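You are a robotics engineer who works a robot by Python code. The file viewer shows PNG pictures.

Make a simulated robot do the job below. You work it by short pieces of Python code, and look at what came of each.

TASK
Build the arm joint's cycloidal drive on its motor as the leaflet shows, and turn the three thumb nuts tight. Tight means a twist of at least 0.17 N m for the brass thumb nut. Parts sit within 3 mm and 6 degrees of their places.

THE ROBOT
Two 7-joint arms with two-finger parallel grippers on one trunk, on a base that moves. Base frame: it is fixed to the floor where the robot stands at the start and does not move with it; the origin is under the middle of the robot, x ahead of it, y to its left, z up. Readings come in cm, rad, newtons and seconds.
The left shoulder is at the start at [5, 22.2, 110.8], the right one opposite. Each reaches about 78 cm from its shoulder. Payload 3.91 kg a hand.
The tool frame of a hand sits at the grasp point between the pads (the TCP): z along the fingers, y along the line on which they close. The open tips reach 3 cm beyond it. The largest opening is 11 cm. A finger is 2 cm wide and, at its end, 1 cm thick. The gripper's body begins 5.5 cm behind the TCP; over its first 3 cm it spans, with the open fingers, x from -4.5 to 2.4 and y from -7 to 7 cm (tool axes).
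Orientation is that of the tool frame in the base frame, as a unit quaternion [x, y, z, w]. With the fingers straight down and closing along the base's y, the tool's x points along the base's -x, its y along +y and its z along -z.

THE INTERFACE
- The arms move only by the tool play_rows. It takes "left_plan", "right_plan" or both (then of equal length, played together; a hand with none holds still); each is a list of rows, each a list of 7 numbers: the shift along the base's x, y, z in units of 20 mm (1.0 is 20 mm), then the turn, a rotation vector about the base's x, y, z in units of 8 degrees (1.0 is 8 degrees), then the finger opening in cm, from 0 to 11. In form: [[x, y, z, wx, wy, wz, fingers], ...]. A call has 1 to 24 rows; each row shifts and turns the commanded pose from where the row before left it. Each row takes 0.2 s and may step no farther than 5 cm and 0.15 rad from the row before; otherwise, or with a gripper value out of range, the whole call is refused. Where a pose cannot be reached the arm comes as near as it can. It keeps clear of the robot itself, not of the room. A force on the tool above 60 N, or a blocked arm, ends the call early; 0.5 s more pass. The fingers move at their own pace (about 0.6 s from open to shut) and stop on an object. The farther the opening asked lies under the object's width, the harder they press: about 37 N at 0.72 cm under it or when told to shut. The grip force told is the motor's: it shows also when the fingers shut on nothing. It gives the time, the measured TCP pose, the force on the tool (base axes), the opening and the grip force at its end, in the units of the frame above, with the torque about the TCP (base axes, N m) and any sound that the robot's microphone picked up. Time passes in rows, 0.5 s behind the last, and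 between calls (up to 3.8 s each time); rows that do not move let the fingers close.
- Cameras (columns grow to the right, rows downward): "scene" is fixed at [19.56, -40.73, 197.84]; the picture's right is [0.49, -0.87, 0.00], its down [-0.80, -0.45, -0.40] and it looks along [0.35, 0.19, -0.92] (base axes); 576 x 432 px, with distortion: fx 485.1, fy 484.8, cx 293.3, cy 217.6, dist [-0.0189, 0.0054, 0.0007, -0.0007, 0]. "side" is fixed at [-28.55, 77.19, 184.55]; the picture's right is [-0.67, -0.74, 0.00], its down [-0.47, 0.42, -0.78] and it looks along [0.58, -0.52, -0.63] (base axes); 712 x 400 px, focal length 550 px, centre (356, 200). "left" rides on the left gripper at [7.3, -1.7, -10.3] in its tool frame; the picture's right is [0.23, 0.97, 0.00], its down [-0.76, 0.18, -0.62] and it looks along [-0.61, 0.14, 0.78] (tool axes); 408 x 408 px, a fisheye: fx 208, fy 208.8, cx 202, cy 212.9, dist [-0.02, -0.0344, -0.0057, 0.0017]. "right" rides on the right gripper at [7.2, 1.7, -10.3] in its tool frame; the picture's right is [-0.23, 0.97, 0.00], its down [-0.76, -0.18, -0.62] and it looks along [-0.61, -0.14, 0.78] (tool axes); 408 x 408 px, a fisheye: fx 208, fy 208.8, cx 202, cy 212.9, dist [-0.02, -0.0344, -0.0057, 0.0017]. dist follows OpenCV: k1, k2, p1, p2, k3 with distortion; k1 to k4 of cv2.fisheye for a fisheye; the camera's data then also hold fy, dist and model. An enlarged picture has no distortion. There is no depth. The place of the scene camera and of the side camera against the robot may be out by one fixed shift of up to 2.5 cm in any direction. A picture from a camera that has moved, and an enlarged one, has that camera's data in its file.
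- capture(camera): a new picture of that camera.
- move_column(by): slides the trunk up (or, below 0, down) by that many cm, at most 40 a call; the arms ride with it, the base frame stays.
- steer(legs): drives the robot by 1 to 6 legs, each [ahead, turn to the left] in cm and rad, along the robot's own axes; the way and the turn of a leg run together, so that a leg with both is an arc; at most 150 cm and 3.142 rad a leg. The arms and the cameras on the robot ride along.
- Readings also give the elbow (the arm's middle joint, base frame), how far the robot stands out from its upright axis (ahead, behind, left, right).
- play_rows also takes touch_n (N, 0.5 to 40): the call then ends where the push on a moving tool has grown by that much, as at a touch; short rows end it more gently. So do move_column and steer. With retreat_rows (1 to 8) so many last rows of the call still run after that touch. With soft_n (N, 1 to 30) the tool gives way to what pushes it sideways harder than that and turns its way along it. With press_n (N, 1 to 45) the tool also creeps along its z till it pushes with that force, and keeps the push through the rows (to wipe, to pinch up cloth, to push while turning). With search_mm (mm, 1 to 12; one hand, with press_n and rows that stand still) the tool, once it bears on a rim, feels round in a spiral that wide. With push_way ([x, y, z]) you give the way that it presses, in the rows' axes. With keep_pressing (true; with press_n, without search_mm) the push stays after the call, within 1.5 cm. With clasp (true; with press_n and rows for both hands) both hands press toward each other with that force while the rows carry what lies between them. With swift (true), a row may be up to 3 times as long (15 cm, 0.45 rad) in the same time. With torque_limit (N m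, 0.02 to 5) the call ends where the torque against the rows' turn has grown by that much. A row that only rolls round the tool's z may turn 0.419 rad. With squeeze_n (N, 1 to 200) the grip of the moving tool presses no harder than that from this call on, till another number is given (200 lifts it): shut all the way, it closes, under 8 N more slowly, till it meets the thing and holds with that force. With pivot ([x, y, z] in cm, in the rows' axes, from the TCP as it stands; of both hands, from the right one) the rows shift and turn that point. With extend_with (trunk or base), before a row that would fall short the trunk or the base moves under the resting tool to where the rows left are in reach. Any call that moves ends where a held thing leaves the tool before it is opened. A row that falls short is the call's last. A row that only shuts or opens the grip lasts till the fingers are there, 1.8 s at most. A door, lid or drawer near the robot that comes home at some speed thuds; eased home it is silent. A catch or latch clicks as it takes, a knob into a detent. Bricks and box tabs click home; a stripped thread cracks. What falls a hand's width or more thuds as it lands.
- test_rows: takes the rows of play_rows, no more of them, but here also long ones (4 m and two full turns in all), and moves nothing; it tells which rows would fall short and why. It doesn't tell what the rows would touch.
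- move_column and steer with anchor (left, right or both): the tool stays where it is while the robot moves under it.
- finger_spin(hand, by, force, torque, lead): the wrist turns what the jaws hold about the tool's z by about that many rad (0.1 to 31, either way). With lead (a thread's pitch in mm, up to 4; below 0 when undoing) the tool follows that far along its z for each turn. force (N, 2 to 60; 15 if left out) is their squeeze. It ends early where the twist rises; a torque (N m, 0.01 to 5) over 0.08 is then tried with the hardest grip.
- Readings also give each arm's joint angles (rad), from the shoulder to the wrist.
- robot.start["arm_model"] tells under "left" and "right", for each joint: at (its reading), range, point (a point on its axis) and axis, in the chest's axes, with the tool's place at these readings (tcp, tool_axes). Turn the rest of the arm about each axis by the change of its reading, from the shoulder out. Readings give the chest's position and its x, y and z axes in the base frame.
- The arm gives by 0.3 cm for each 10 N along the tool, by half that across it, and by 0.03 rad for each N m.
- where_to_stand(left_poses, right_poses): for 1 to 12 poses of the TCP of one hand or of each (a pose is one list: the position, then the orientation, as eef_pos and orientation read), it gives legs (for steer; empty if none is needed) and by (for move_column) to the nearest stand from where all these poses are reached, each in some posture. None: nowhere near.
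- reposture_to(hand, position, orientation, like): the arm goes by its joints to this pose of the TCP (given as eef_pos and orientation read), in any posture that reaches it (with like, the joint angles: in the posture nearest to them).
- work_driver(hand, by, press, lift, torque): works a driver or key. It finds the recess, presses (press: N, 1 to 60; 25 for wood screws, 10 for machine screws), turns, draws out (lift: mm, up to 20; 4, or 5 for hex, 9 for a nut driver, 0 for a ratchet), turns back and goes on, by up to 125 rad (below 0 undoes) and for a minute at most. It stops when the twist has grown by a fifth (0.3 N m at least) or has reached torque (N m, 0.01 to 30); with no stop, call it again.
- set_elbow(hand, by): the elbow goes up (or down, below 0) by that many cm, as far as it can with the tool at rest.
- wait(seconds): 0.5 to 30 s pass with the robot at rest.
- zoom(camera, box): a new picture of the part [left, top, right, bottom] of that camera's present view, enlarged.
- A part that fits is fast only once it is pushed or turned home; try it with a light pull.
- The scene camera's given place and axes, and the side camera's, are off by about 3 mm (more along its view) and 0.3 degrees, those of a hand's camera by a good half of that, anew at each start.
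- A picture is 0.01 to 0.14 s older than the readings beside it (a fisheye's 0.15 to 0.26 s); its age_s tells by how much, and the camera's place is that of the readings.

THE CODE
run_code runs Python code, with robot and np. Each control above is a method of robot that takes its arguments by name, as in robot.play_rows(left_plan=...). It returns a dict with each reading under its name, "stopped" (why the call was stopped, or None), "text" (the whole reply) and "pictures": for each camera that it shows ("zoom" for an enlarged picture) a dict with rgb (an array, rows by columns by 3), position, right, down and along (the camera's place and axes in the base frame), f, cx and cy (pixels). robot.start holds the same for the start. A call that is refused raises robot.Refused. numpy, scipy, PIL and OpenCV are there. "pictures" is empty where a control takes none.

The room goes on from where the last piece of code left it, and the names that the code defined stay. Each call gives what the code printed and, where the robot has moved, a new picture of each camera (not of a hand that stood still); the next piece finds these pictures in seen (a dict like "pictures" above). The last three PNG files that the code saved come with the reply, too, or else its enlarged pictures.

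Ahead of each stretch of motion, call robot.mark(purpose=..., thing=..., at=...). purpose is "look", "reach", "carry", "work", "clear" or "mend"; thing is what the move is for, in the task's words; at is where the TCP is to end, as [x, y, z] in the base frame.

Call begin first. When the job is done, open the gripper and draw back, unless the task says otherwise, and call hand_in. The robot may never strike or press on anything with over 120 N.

Request:
begin()

```text
The code runs in /workdir/runs/start0.
clock: 0.0
left_eef_pos: [39.82, 6.84, 108.19]
left_orientation: [-0.001, 1.0, 0.0, 0.0]
left_force: [0.8, 0.6, 0.4]
left_moment: [-0.02, -0.01, 0.01]
left_gripper_width: 11.01
left_finger_force: 0.1
left_joint angles: [2.018, 0.457, -1.58, 1.71, -1.145, 1.696, -1.861]
left_elbow: [29.59, 33.62, 122.75]
right_eef_pos: [27.36, -20.36, 107.99]
right_orientation: [0.0, 1.0, 0.0, 0.0]
right_force: [-0.1, -0.1, 0.3]
right_moment: [0.02, -0.03, 0.01]
right_gripper_width: 10.99
right_finger_force: 0.2
right_joint angles: [1.679, 0.963, -0.986, 2.295, -1.04, 2.011, -1.67]
right_elbow: [23.18, -45.62, 113.69]
trunk travel left (down, up): [-35.0, 13.2]
robot x, y, heading: [-0.42, -0.41, -0.001]
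stands out: [44.3, 29.3, 39.2, 52.5]
chest position: [-0.03, -0.04, 110.85]
chest axes: [[1.0, 0.0, 0.0], [0.0, 1.0, 0.0], [0.0, 0.0, 1.0]]
at 0 s; pictures: scene, right, left, side
```

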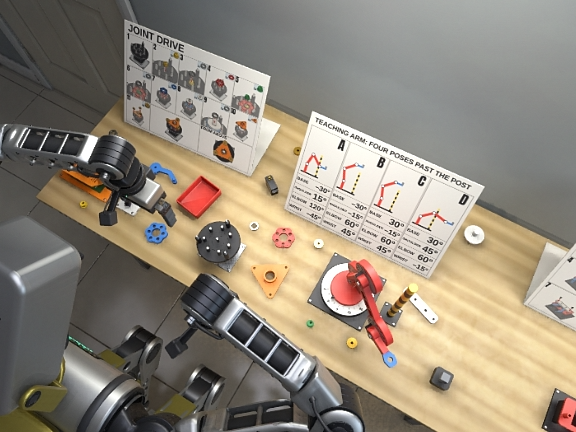

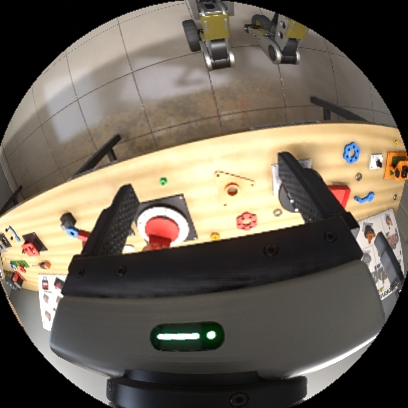

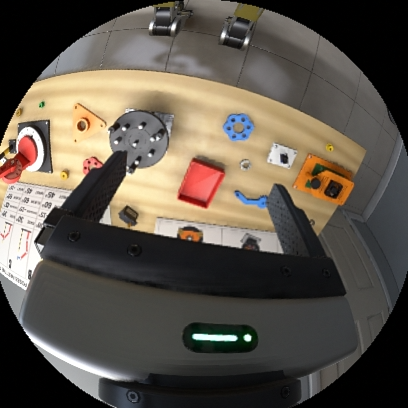

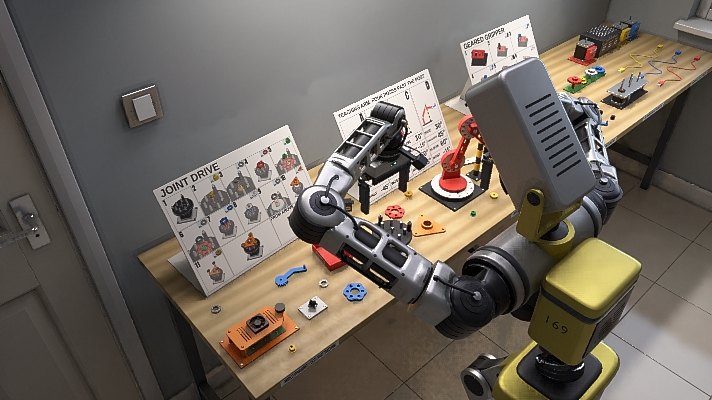

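```python
from PIL import Image
import cv2
def save(pic,name,scale=1):
    im=Image.fromarray(np.asarray(pic['rgb']).astype(np.uint8))
    if scale!=1: im=im.resize((int(im.width*scale),int(im.height*scale)),Image.LANCZOS)
    im.save(name)
def Z(cam,box,name=None):
    r=robot.zoom(camera=cam,box=box)
    p=r['pictures']['zoom']
    if name: save(p,name)
    return p
print(robot.start.keys())
for k,v in robot.start['pictures'].items():
    print(k,{a:b for a,b in v.items() if a!='rgb'})
z1=Z('scene',[115,10,285,180],'a.png')
print({a:b for a,b in z1.items() if a!='rgb'},z1['rgb'].shape)
z2=Z('side',[145,115,315,300],'b.png')
```

```text
dict_keys(['stopped', 'text', 'clock', 'left_eef_pos', 'left_orientation', 'left_force', 'left_moment', 'left_gripper_width', 'left_finger_force', 'left_joint angles', 'left_elbow', 'right_eef_pos', 'right_orientation', 'right_force', 'right_moment', 'right_gripper_width', 'right_finger_force', 'right_joint angles', 'right_elbow', 'trunk travel left (down, up)', 'robot x, y, heading', 'stands out', 'chest position', 'chest axes', 'pictures', 'arm_model'])
scene {'position': array([ 19.56, -40.73, 197.84]), 'right': array([ 0.4884, -0.8726,  0.    ]), 'down': array([-0.8013, -0.4485, -0.396 ]), 'along': array([ 0.3456,  0.1934, -0.9182]), 'f': 485.1, 'cx': 293.3, 'cy': 217.6, 'fy': 484.8, 'dist': array([-0.0189,  0.0054,  0.0007, -0.0007,  0.    ]), 'model': 'radial', 'age_s': 0.016}
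right {'position': array([ 20.16, -18.77, 118.37]), 'right': array([0.2272, 0.9738, 0.0016]), 'down': array([ 0.7615, -0.1787,  0.6232]), 'along': array([ 0.6071, -0.1404, -0.7821]), 'f': 208.0, 'cx': 202.0, 'cy': 212.9, 'fy': 208.8, 'dist': array([-0.02  , -0.0344, -0.0057,  0.0017]), 'model': 'fisheye', 'age_s': 0.215}
left {'position': array([ 32.66,   5.29, 118.49]), 'right': array([-2.285e-01,  9.735e-01, -9.000e-04]), 'down': array([0.7612, 0.1792, 0.6232]), 'along': array([ 0.6069,  0.1418, -0.782 ]), 'f': 208.0, 'cx': 202.0, 'cy': 212.9, 'fy': 208.8, 'dist': array([-0.02  , -0.0344, -0.0057,  0.0017]), 'model': 'fisheye', 'age_s': 0.207}
side {'position': array([-28.55,  77.19, 184.55]), 'right': array([-0.6709, -0.7416,  0.    ]), 'down': array([-0.4682,  0.4236, -0.7755]), 'along': array([ 0.5751, -0.5203, -0.6313]), 'f': 549.5, 'cx': 356.0, 'cy': 200.0, 'age_s': 0.022}
{'position': array([ 19.56, -40.73, 197.84]), 'right': array([ 0.4884, -0.8726,  0.    ]), 'down': array([-0.8013, -0.4485, -0.396 ]), 'along': array([ 0.3456,  0.1934, -0.9182]), 'f': 1231.9, 'cx': 525.9, 'cy': 530.7, 'age_s': 0.016} (435, 576, 3)
at 0 s; pictures: a.png, b.png
```

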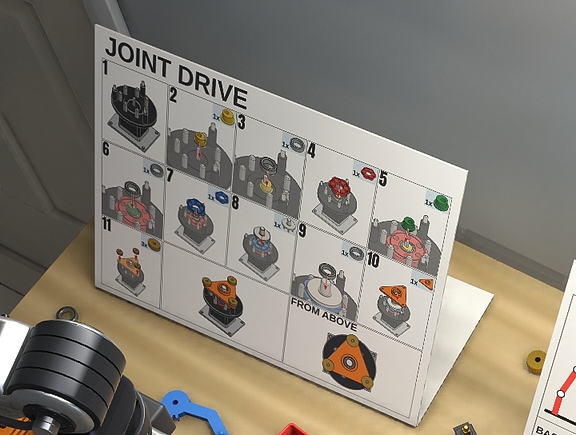

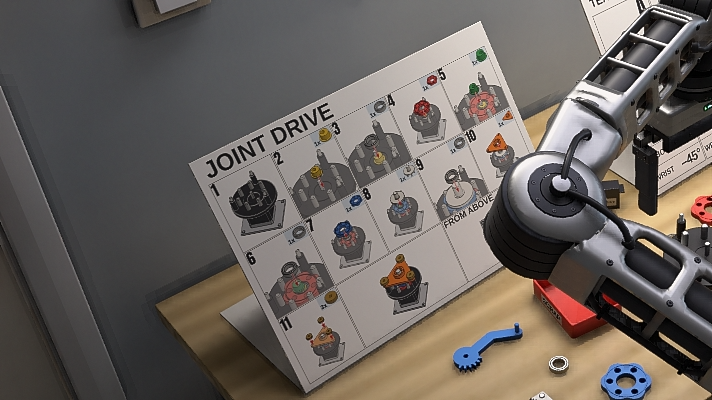

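```python
def ZZ(cam,cx,cy,w,name=None,scale=1.6):
    asp={'scene':432/576,'side':400/712,'left':1,'right':1}[cam]
    p=Z(cam,[cx-w/2,cy-w*asp/2,cx+w/2,cy+w*asp/2])
    if name: save(p,name,scale)
    return p
ZZ('scene',160,65,80,'a.png',2)
ZZ('scene',225,88,80,'b.png',2)
ZZ('scene',160,108,80,'c.png',2)
```

```text
at 0 s; pictures: a.png, b.png, c.png
```

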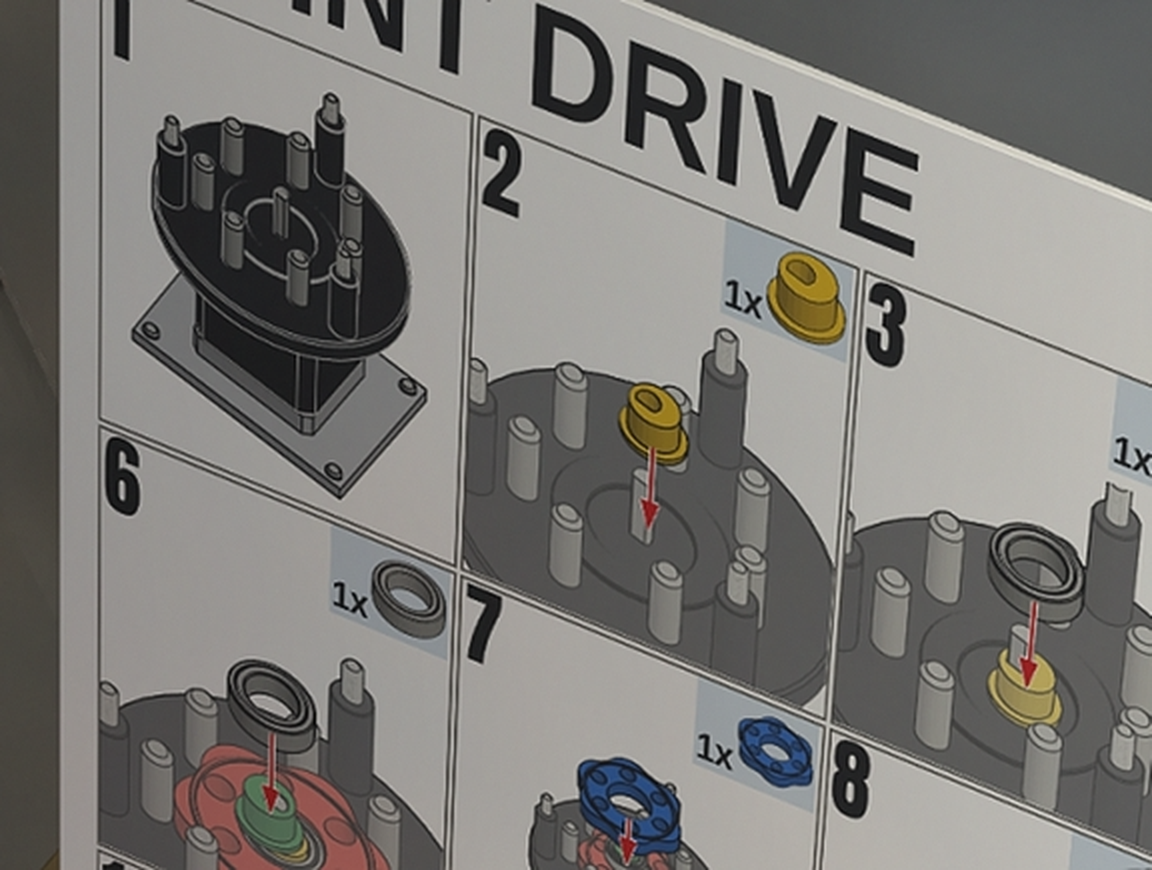

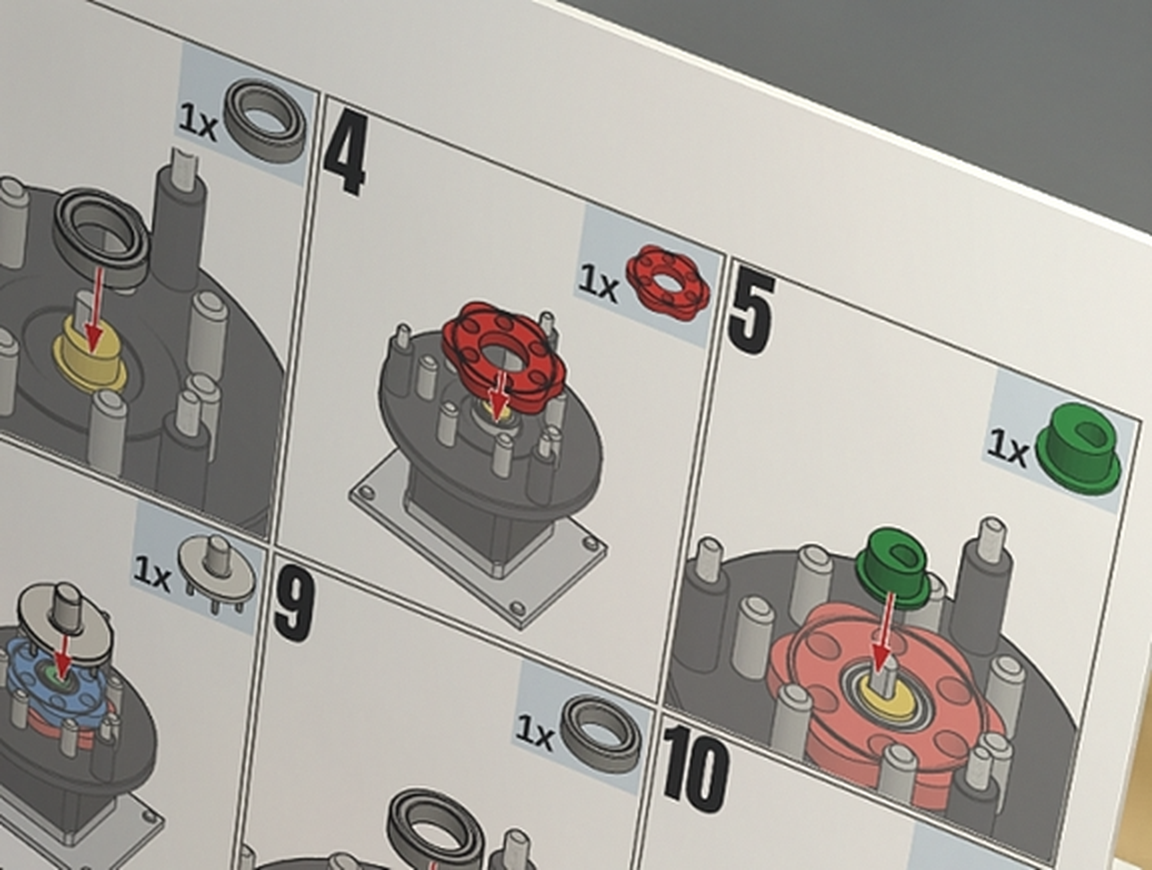

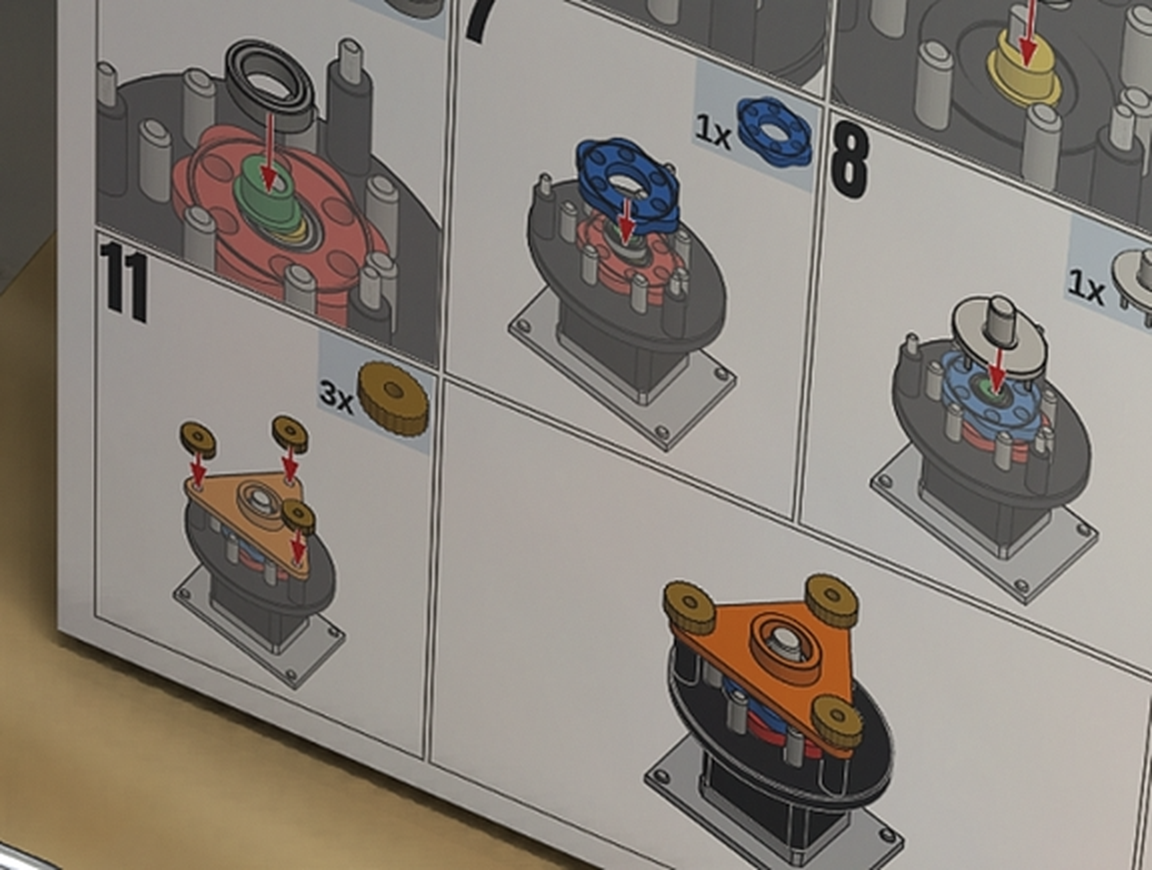

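```python
ZZ('scene',222,138,80,'a.png',2)
ZZ('scene',250,245,130,'b.png',2)
ZZ('scene',130,190,170,'c.png',2)
```

```text
at 0 s; pictures: a.png, b.png, c.png
```

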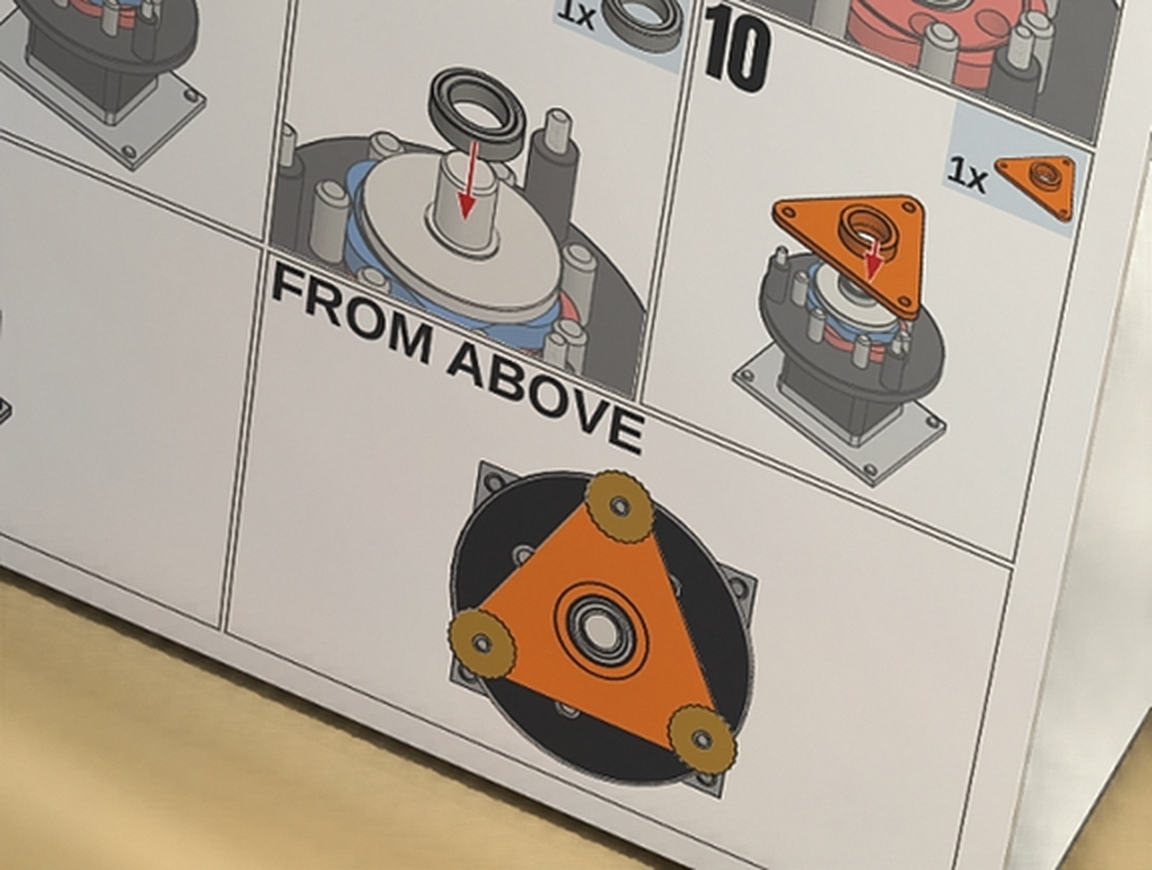

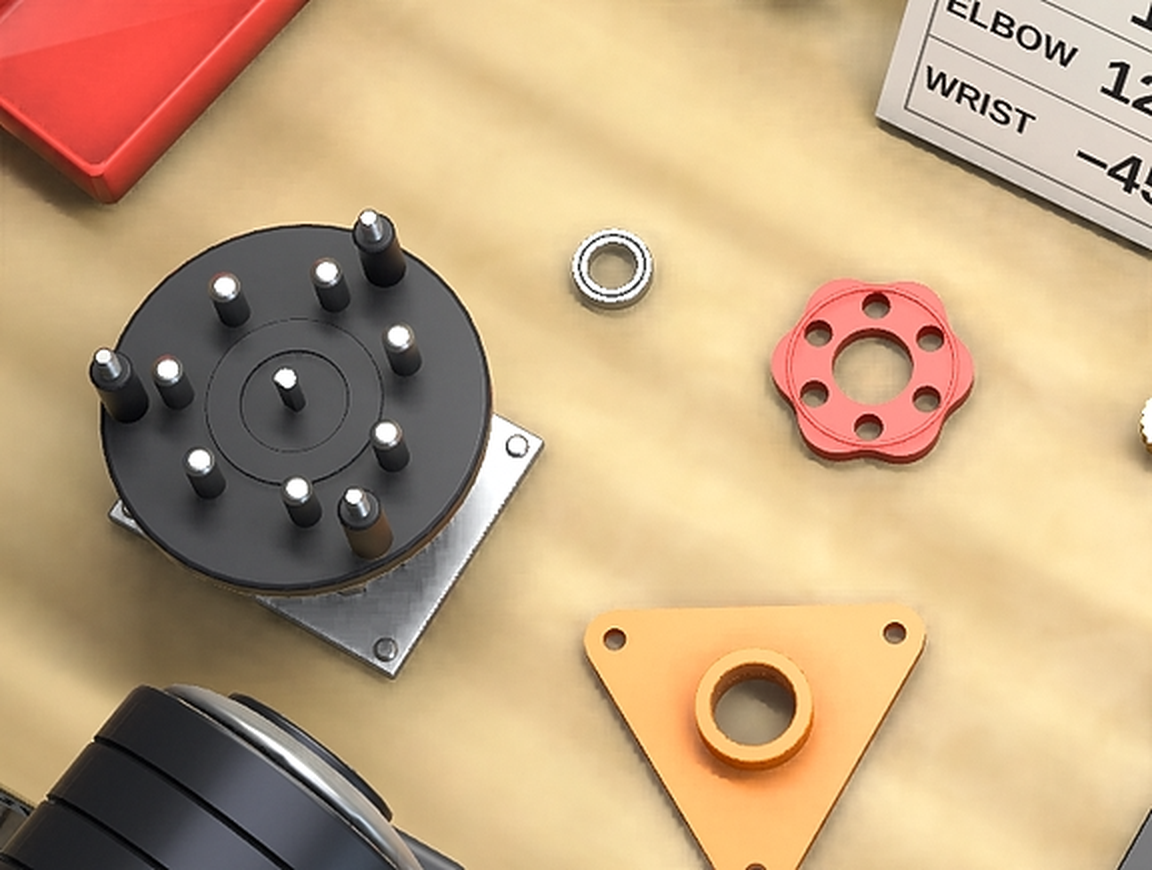

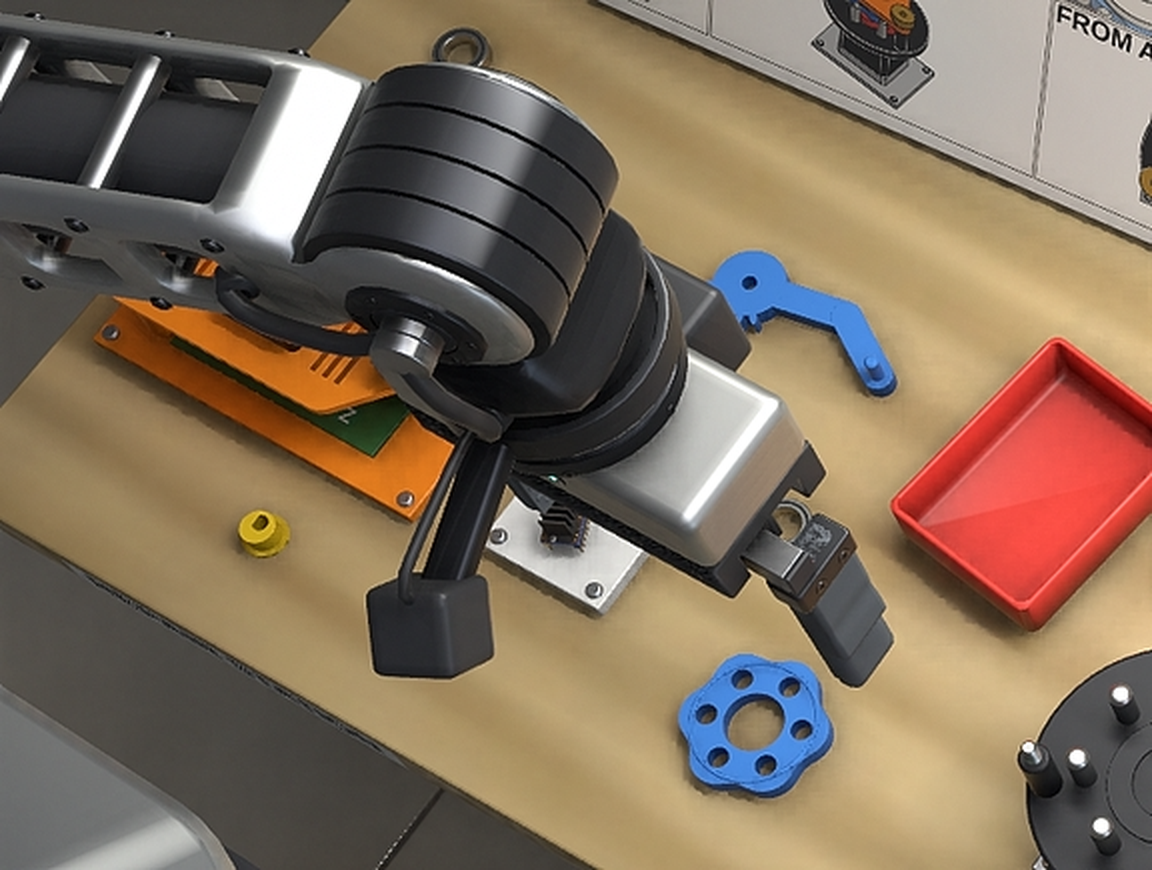

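```python
ZZ('scene',340,305,170,'a.png',2)
ZZ('scene',450,260,170,'b.png',2)
ZZ('scene',290,185,130,'c.png',2)
```

```text
at 0 s; pictures: a.png, b.png, c.png
```

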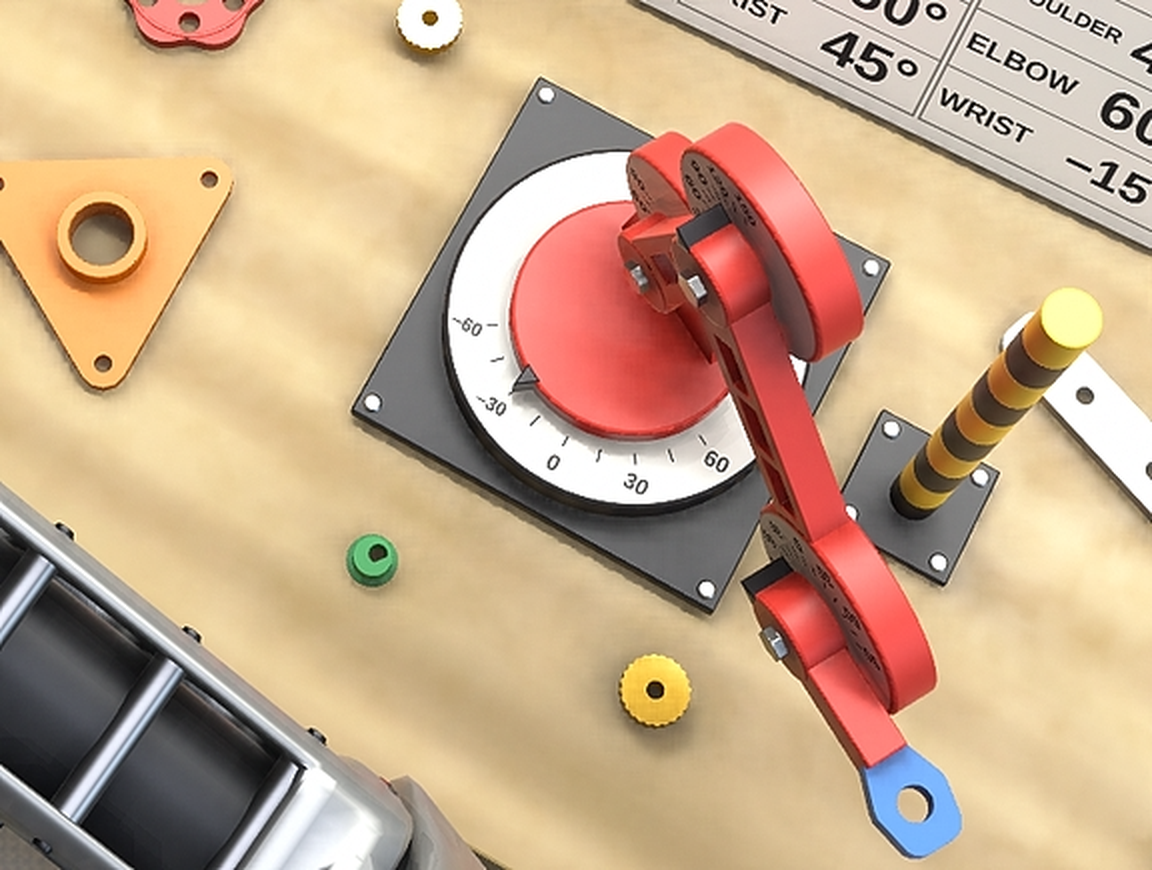

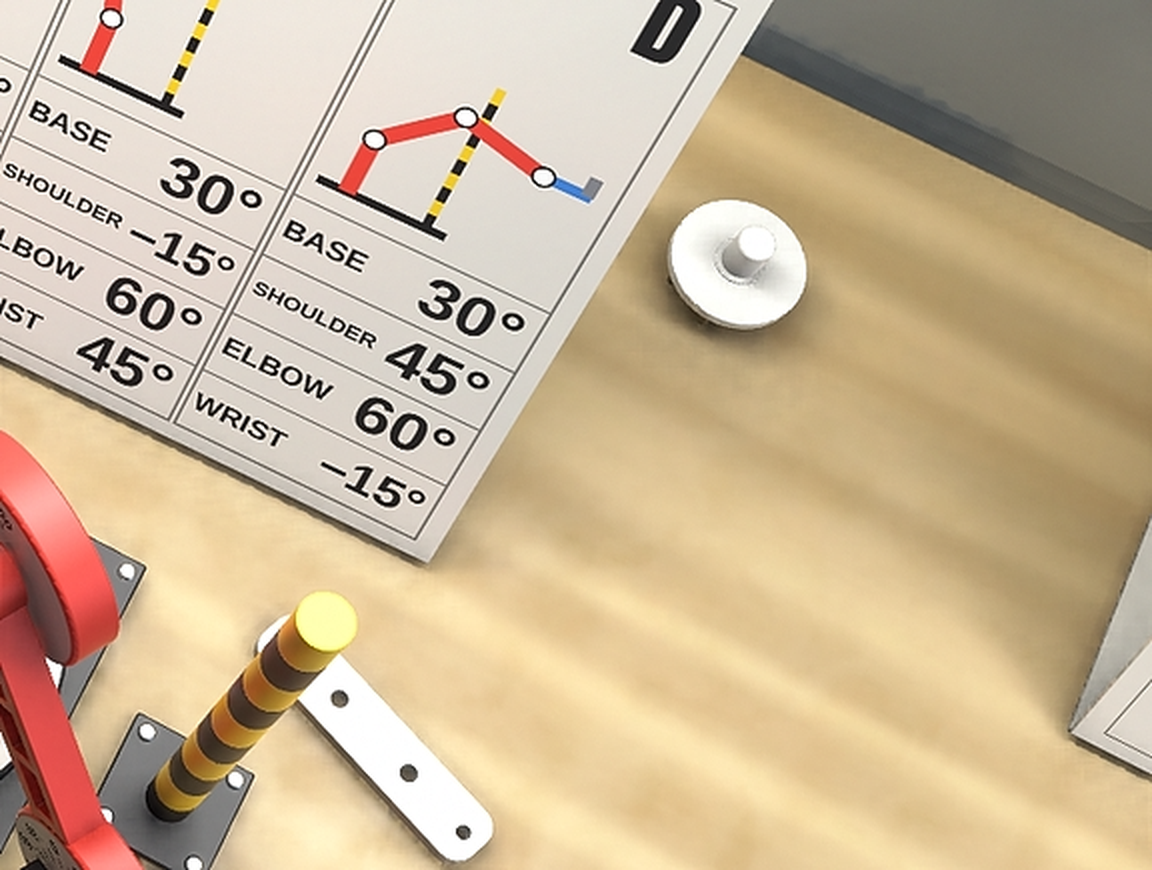

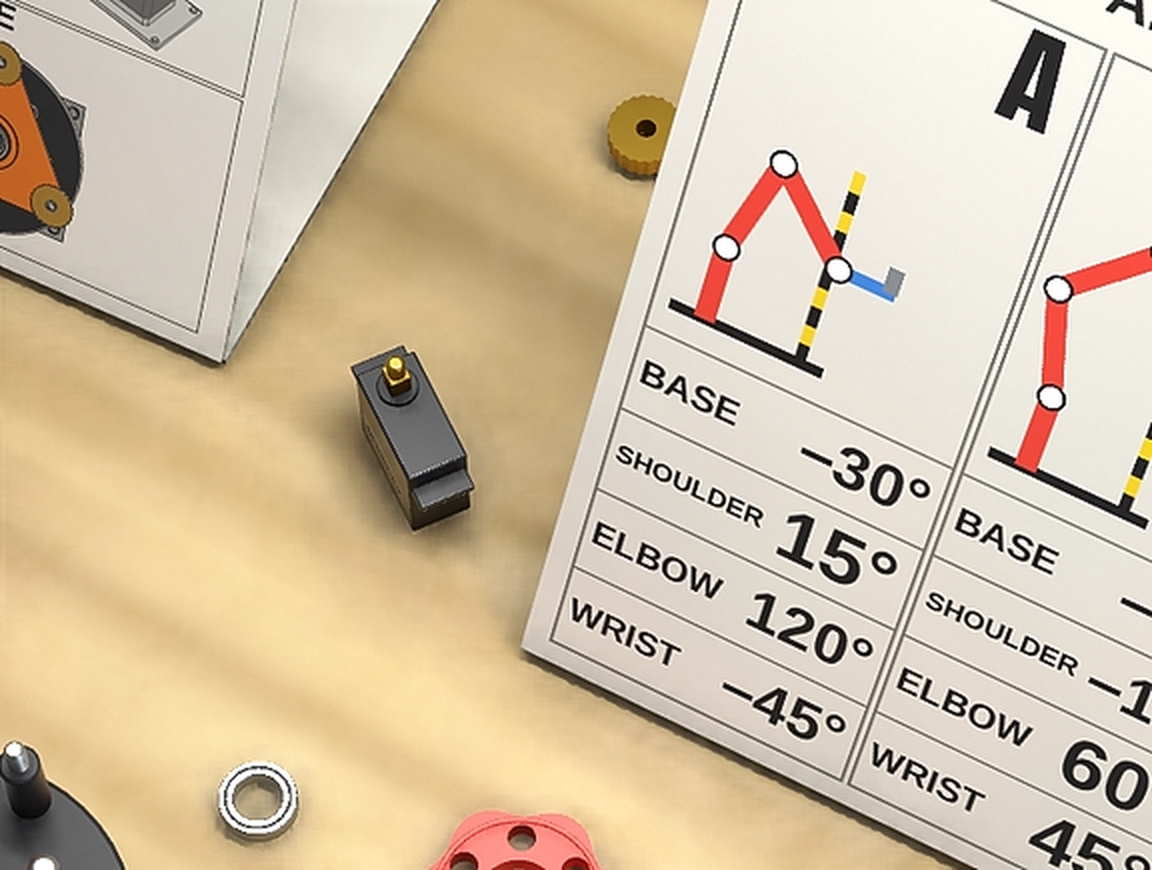

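```python
ZZ('side',300,300,220,'a.png',1.8)
ZZ('side',440,205,180,'b.png',1.8)
ZZ('right',204,204,400,'c.png',2)
```

```text
at 0 s; pictures: a.png, b.png, c.png
```

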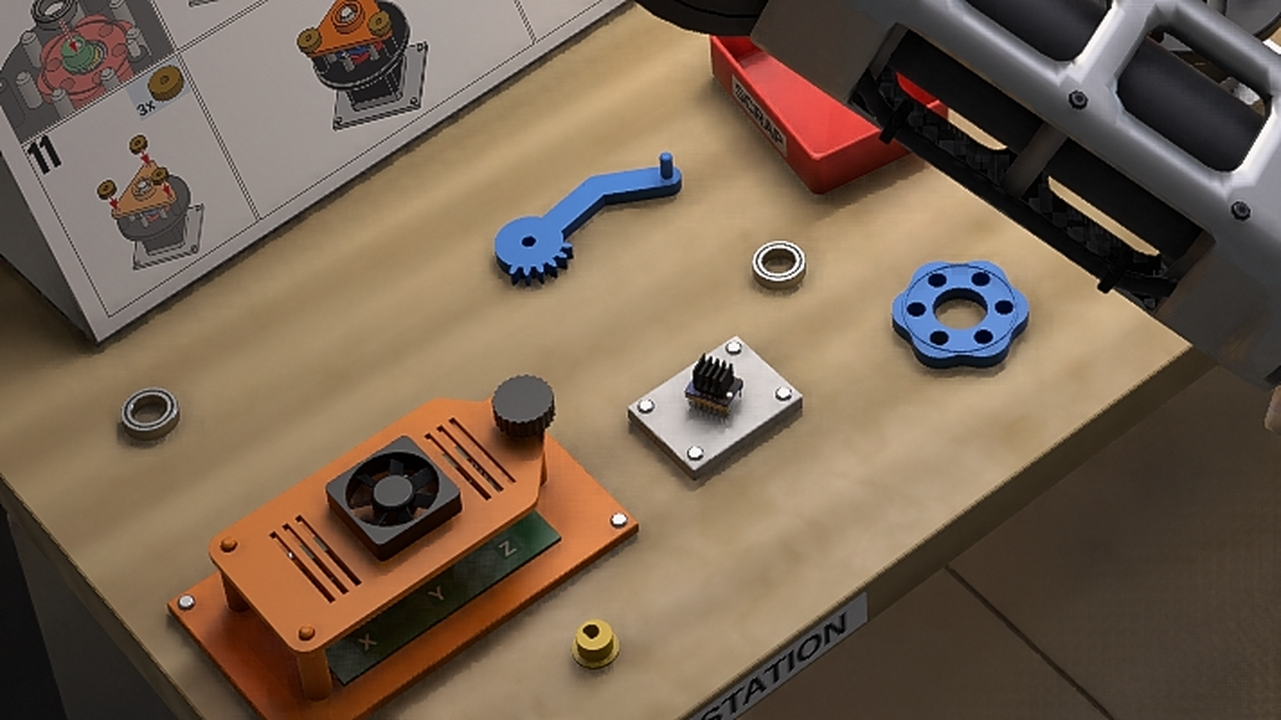

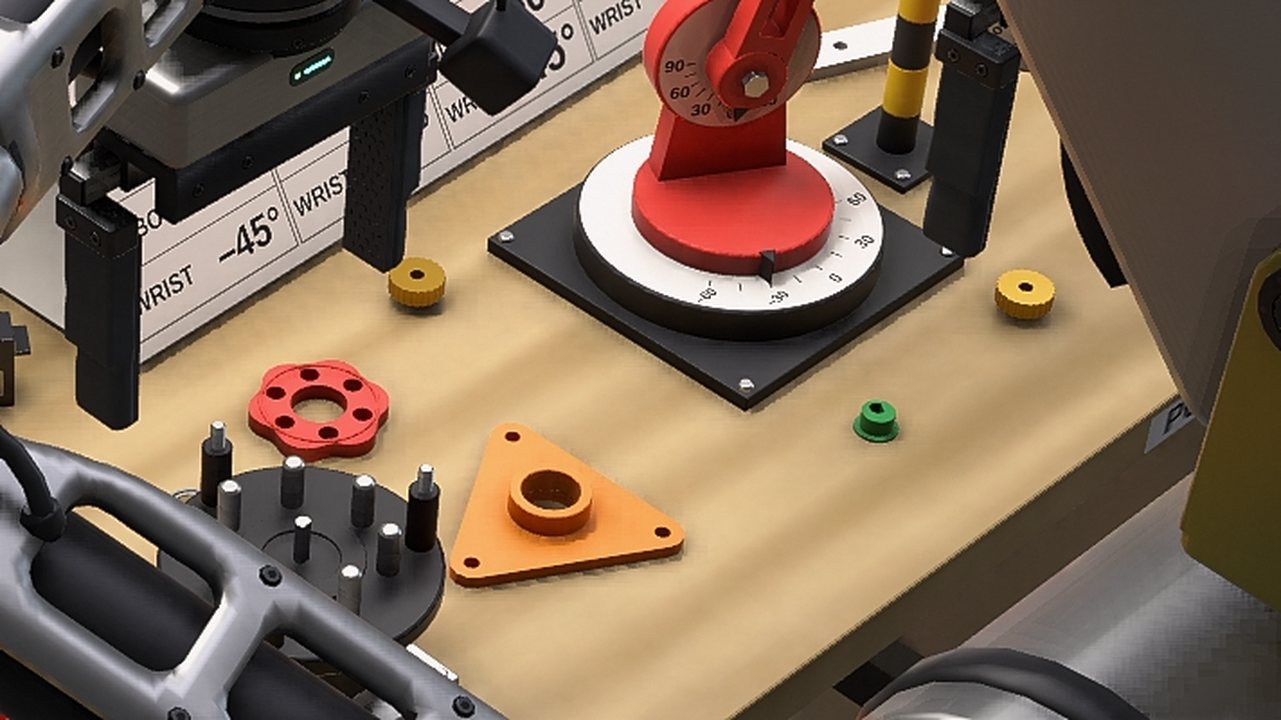

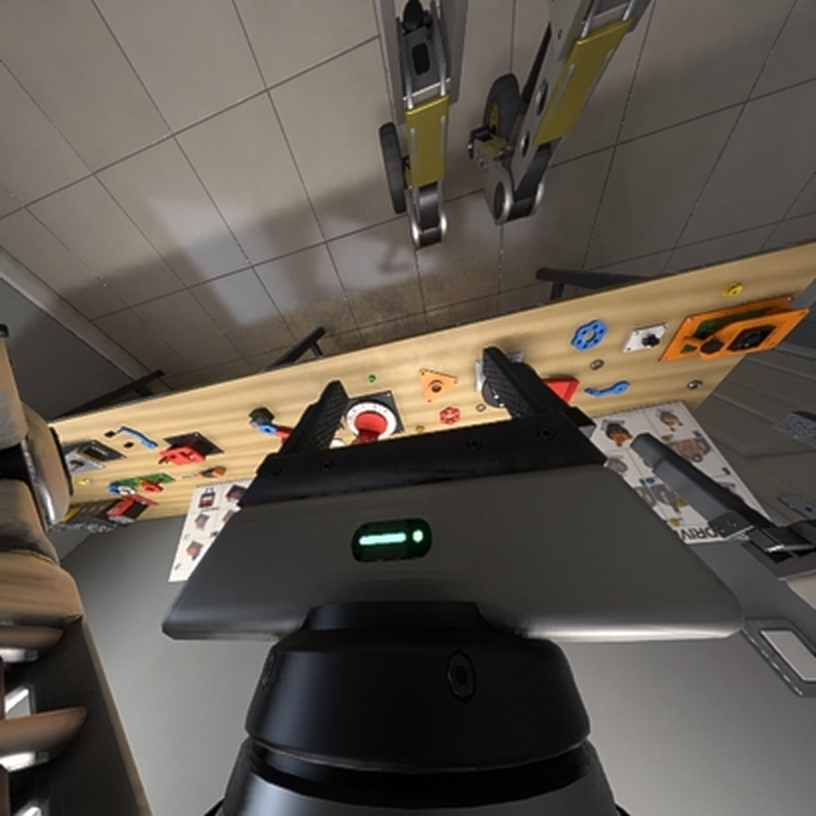

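```python
from scipy.spatial.transform import Rotation as Rot
from scipy.optimize import least_squares
np.set_printoptions(precision=3,suppress=True,linewidth=160)
def Rc(p): 
    M=np.array([p['right'],p['down'],p['along']],float)
    U,_,Vt=np.linalg.svd(M); return U@Vt
def ray(p,u,v):
    f=p['f'];fy=p.get('fy',f)
    if p.get('model')=='fisheye':
        K=np.array([[f,0,p['cx']],[0,fy,p['cy']],[0,0,1]])
        x,y=cv2.fisheye.undistortPoints(np.array([[[u,v]]],float),K,np.array(p['dist'],float))[0,0]
    elif p.get('model')=='radial':
        K=np.array([[f,0,p['cx']],[0,fy,p['cy']],[0,0,1]])
        x,y=cv2.undistortPoints(np.array([[[u,v]]],float),K,np.array(p['dist'],float))[0,0]
    else: x,y=(u-p['cx'])/f,(v-p['cy'])/fy
    d=Rc(p).T@np.array([x,y,1.]); return np.array(p['position'],float),d/np.linalg.norm(d)
def proj(p,X):
    X=np.atleast_2d(np.array(X,float)); c=(X-p['position'])@Rc(p).T
    f=p['f'];fy=p.get('fy',f);K=np.array([[f,0,p['cx']],[0,fy,p['cy']],[0,0,1]])
    if p.get('model')=='fisheye':
        return cv2.fisheye.projectPoints(c.reshape(-1,1,3),np.zeros(3),np.zeros(3),K,np.array(p['dist'],float))[0].reshape(-1,2)
    if p.get('model')=='radial':
        return cv2.projectPoints(c,np.zeros(3),np.zeros(3),K,np.array(p['dist'],float))[0].reshape(-1,2)
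    return np.c_[c[:,0]/c[:,2]*f+p['cx'],c[:,1]/c[:,2]*fy+p['cy']]
def onz(p,u,v,z):
    o,d=ray(p,u,v); return o+d*(z-o[2])/d[2]
def tri(rays):
    A=np.zeros((3,3));b=np.zeros(3)
    for o,d in rays:
        P=np.eye(3)-np.outer(d,d);A+=P;b+=P@o
    X=np.linalg.solve(A,b)
    return X,[round(float(np.linalg.norm((np.eye(3)-np.outer(d,d))@(X-o))),3) for o,d in rays]
S0=robot.start['pictures']
print(tri([ray(S0['scene'],156.5,232),ray(S0['side'],355,291)]))
print(tri([ray(S0['left'],238,127),ray(S0['right'],351,152)]))
print(tri([ray(S0['scene'],270,278),ray(S0['side'],427,224)]))
print(tri([ray(S0['left'],84,124),ray(S0['right'],232,190)]))
mS=ZZ('scene',219,243,70,'a.png',2)
mL=ZZ('left',138,140,75,'b.png',2.5)
mD=ZZ('side',395,235,80,'c.png',1.6)
print(mS['rgb'].shape,mL['rgb'].shape,mD['rgb'].shape)
print({a:b for a,b in mL.items() if a!='rgb'})
print(robot.start['arm_model'])
```

```text
(array([42.638, 14.052, 77.428]), [0.795, 0.795])
(array([41.163, 14.658, 78.108]), [0.143, 0.143])
(array([ 46.835, -18.614,  77.859]), [0.308, 0.308])
(array([ 45.792, -17.705,  78.856]), [0.16, 0.16])
(435, 576, 3) (408, 408, 3) (400, 712, 3)
{'position': array([ 32.66,   5.29, 118.49]), 'right': array([-0.229,  0.974, -0.001]), 'down': array([0.761, 0.179, 0.623]), 'along': array([ 0.607,  0.142, -0.782]), 'f': 828.3, 'cx': 511.3, 'cy': 550.5, 'age_s': 0.207}
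{'left': {'at': [2.0183, 0.45693, -1.58022, 1.71112, -1.14511, 1.69646, -1.86017], 'range': [[-1.15192, 2.96706], [-0.40143, 2.56563], [-2.56563, 2.56563], [0.03491, 2.51327], [-2.86234, 2.86234], [-2.00713, 2.00713], [-3.00197, 3.00197]], 'point': [[5.0, 15.78, 0.0], [5.0, 22.22, 0.0], [12.22, 26.16, 3.47], [29.88, 33.56, 11.92], [34.22, 25.42, 13.9], [39.79, 6.81, 16.38], [39.8, 6.81, 10.88]], 'axis': [[0.0, -1.0, 0.0], [-0.4327, 0.0, 0.9015], [-0.8091, -0.4411, -0.3883], [0.4289, 0.0085, -0.9033], [-0.2847, 0.9503, -0.1262], [0.9579, 0.287, 0.0003], [-0.0006, 0.0008, 1.0]], 'slides': [False, False, False, False, False, False, False], 'tcp': [39.81, 6.8, -2.62], 'tool_axes': [[-1.0, -0.0018, -0.0006], [-0.0018, 1.0, -0.0008], [0.0006, -0.0008, -1.0]]}, 'right': {'at': [1.67883, 0.96325, -0.98663, 2.29424, -1.04004, 2.00992, -1.67028], 'range': [[-1.15192, 2.96706], [-0.40143, 2.56563], [-2.56563, 2.56563], [0.03491, 2.51327], [-2.86234, 2.86234], [-2.00713, 2.00713], [-3.00197, 3.00197]], 'point': [[5.0, -15.78, 0.0], [5.0, -22.22, 0.0], [10.07, -29.55, 0.55], [23.13, -45.71, 3.08], [25.64, -38.01, 7.91], [27.4, -20.37, 16.25], [27.4, -20.37, 10.75]], 'axis': [[0.0, -1.0, 0.0], [0.1079, 0.0, -0.9942], [0.5675, -0.821, 0.0616], [-0.5401, -0.3148, 0.7805], [0.09, 0.9005, 0.4255], [-0.995, 0.0995, 0.0], [0.0, 0.0004, -1.0]], 'slides': [False, False, False, False, False, False, False], 'tcp': [27.4, -20.37, -2.75], 'tool_axes': [[-1.0, 0.0001, 0.0], [0.0001, 1.0, 0.0004], [0.0, 0.0004, -1.0]]}}
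at 0 s; pictures: a.png, b.png, c.png
```

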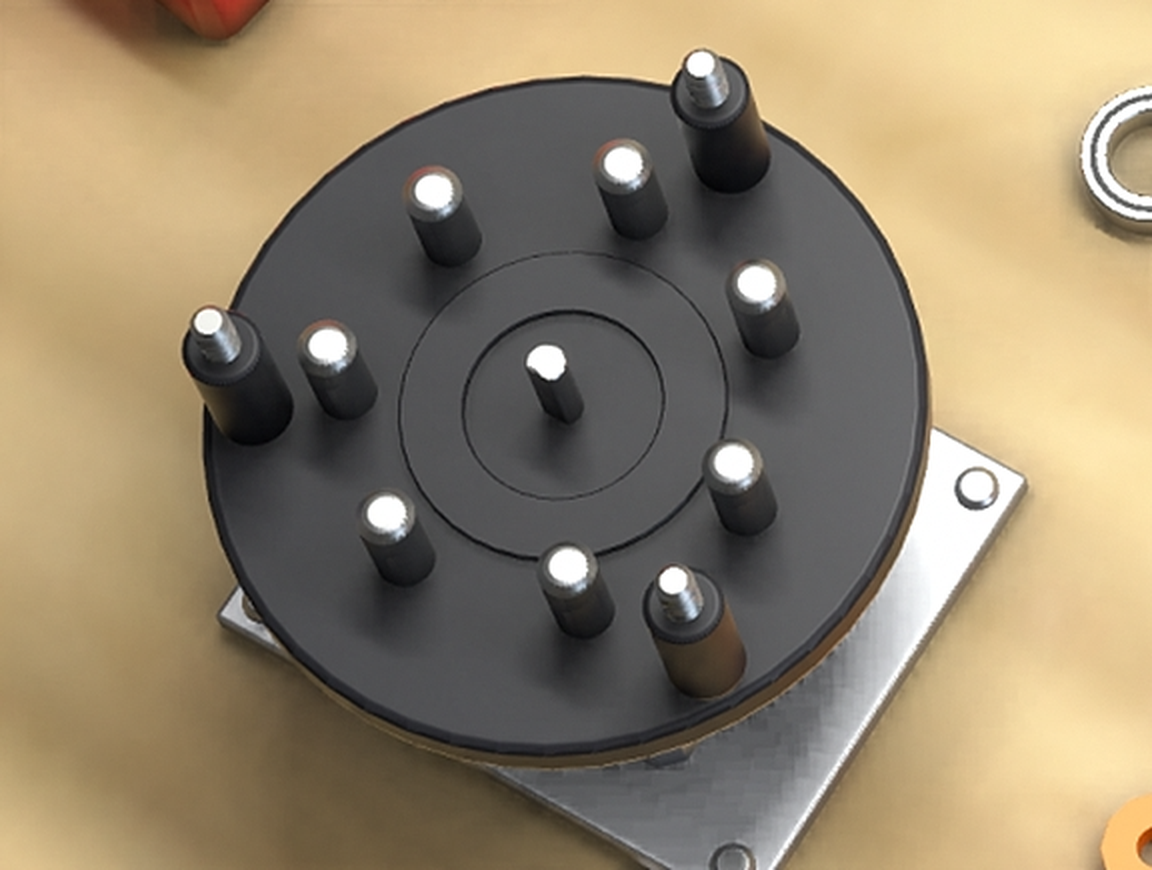

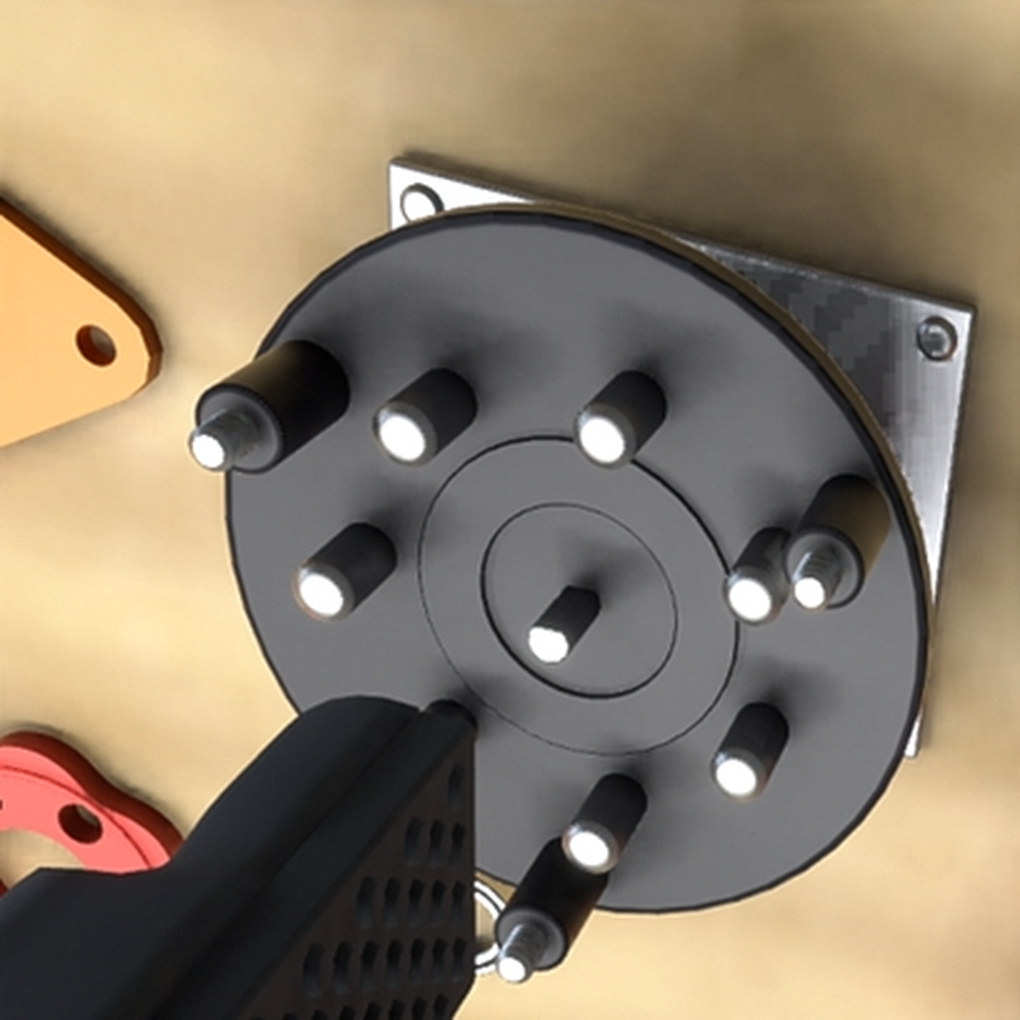

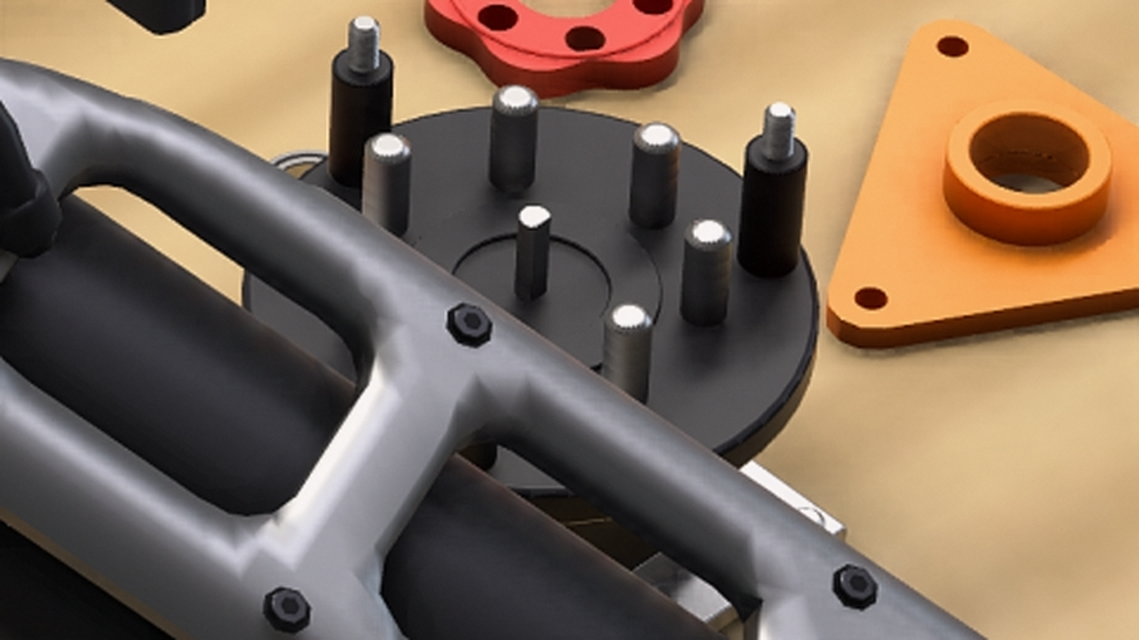

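```python
lA=ZZ('left',270,150,110,'a.png',2.5)
lB=ZZ('left',325,185,100,'b.png',2.5)
lC=ZZ('left',70,135,100,'c.png',2.5)
```

```text
at 0 s; pictures: a.png, b.png, c.png
```

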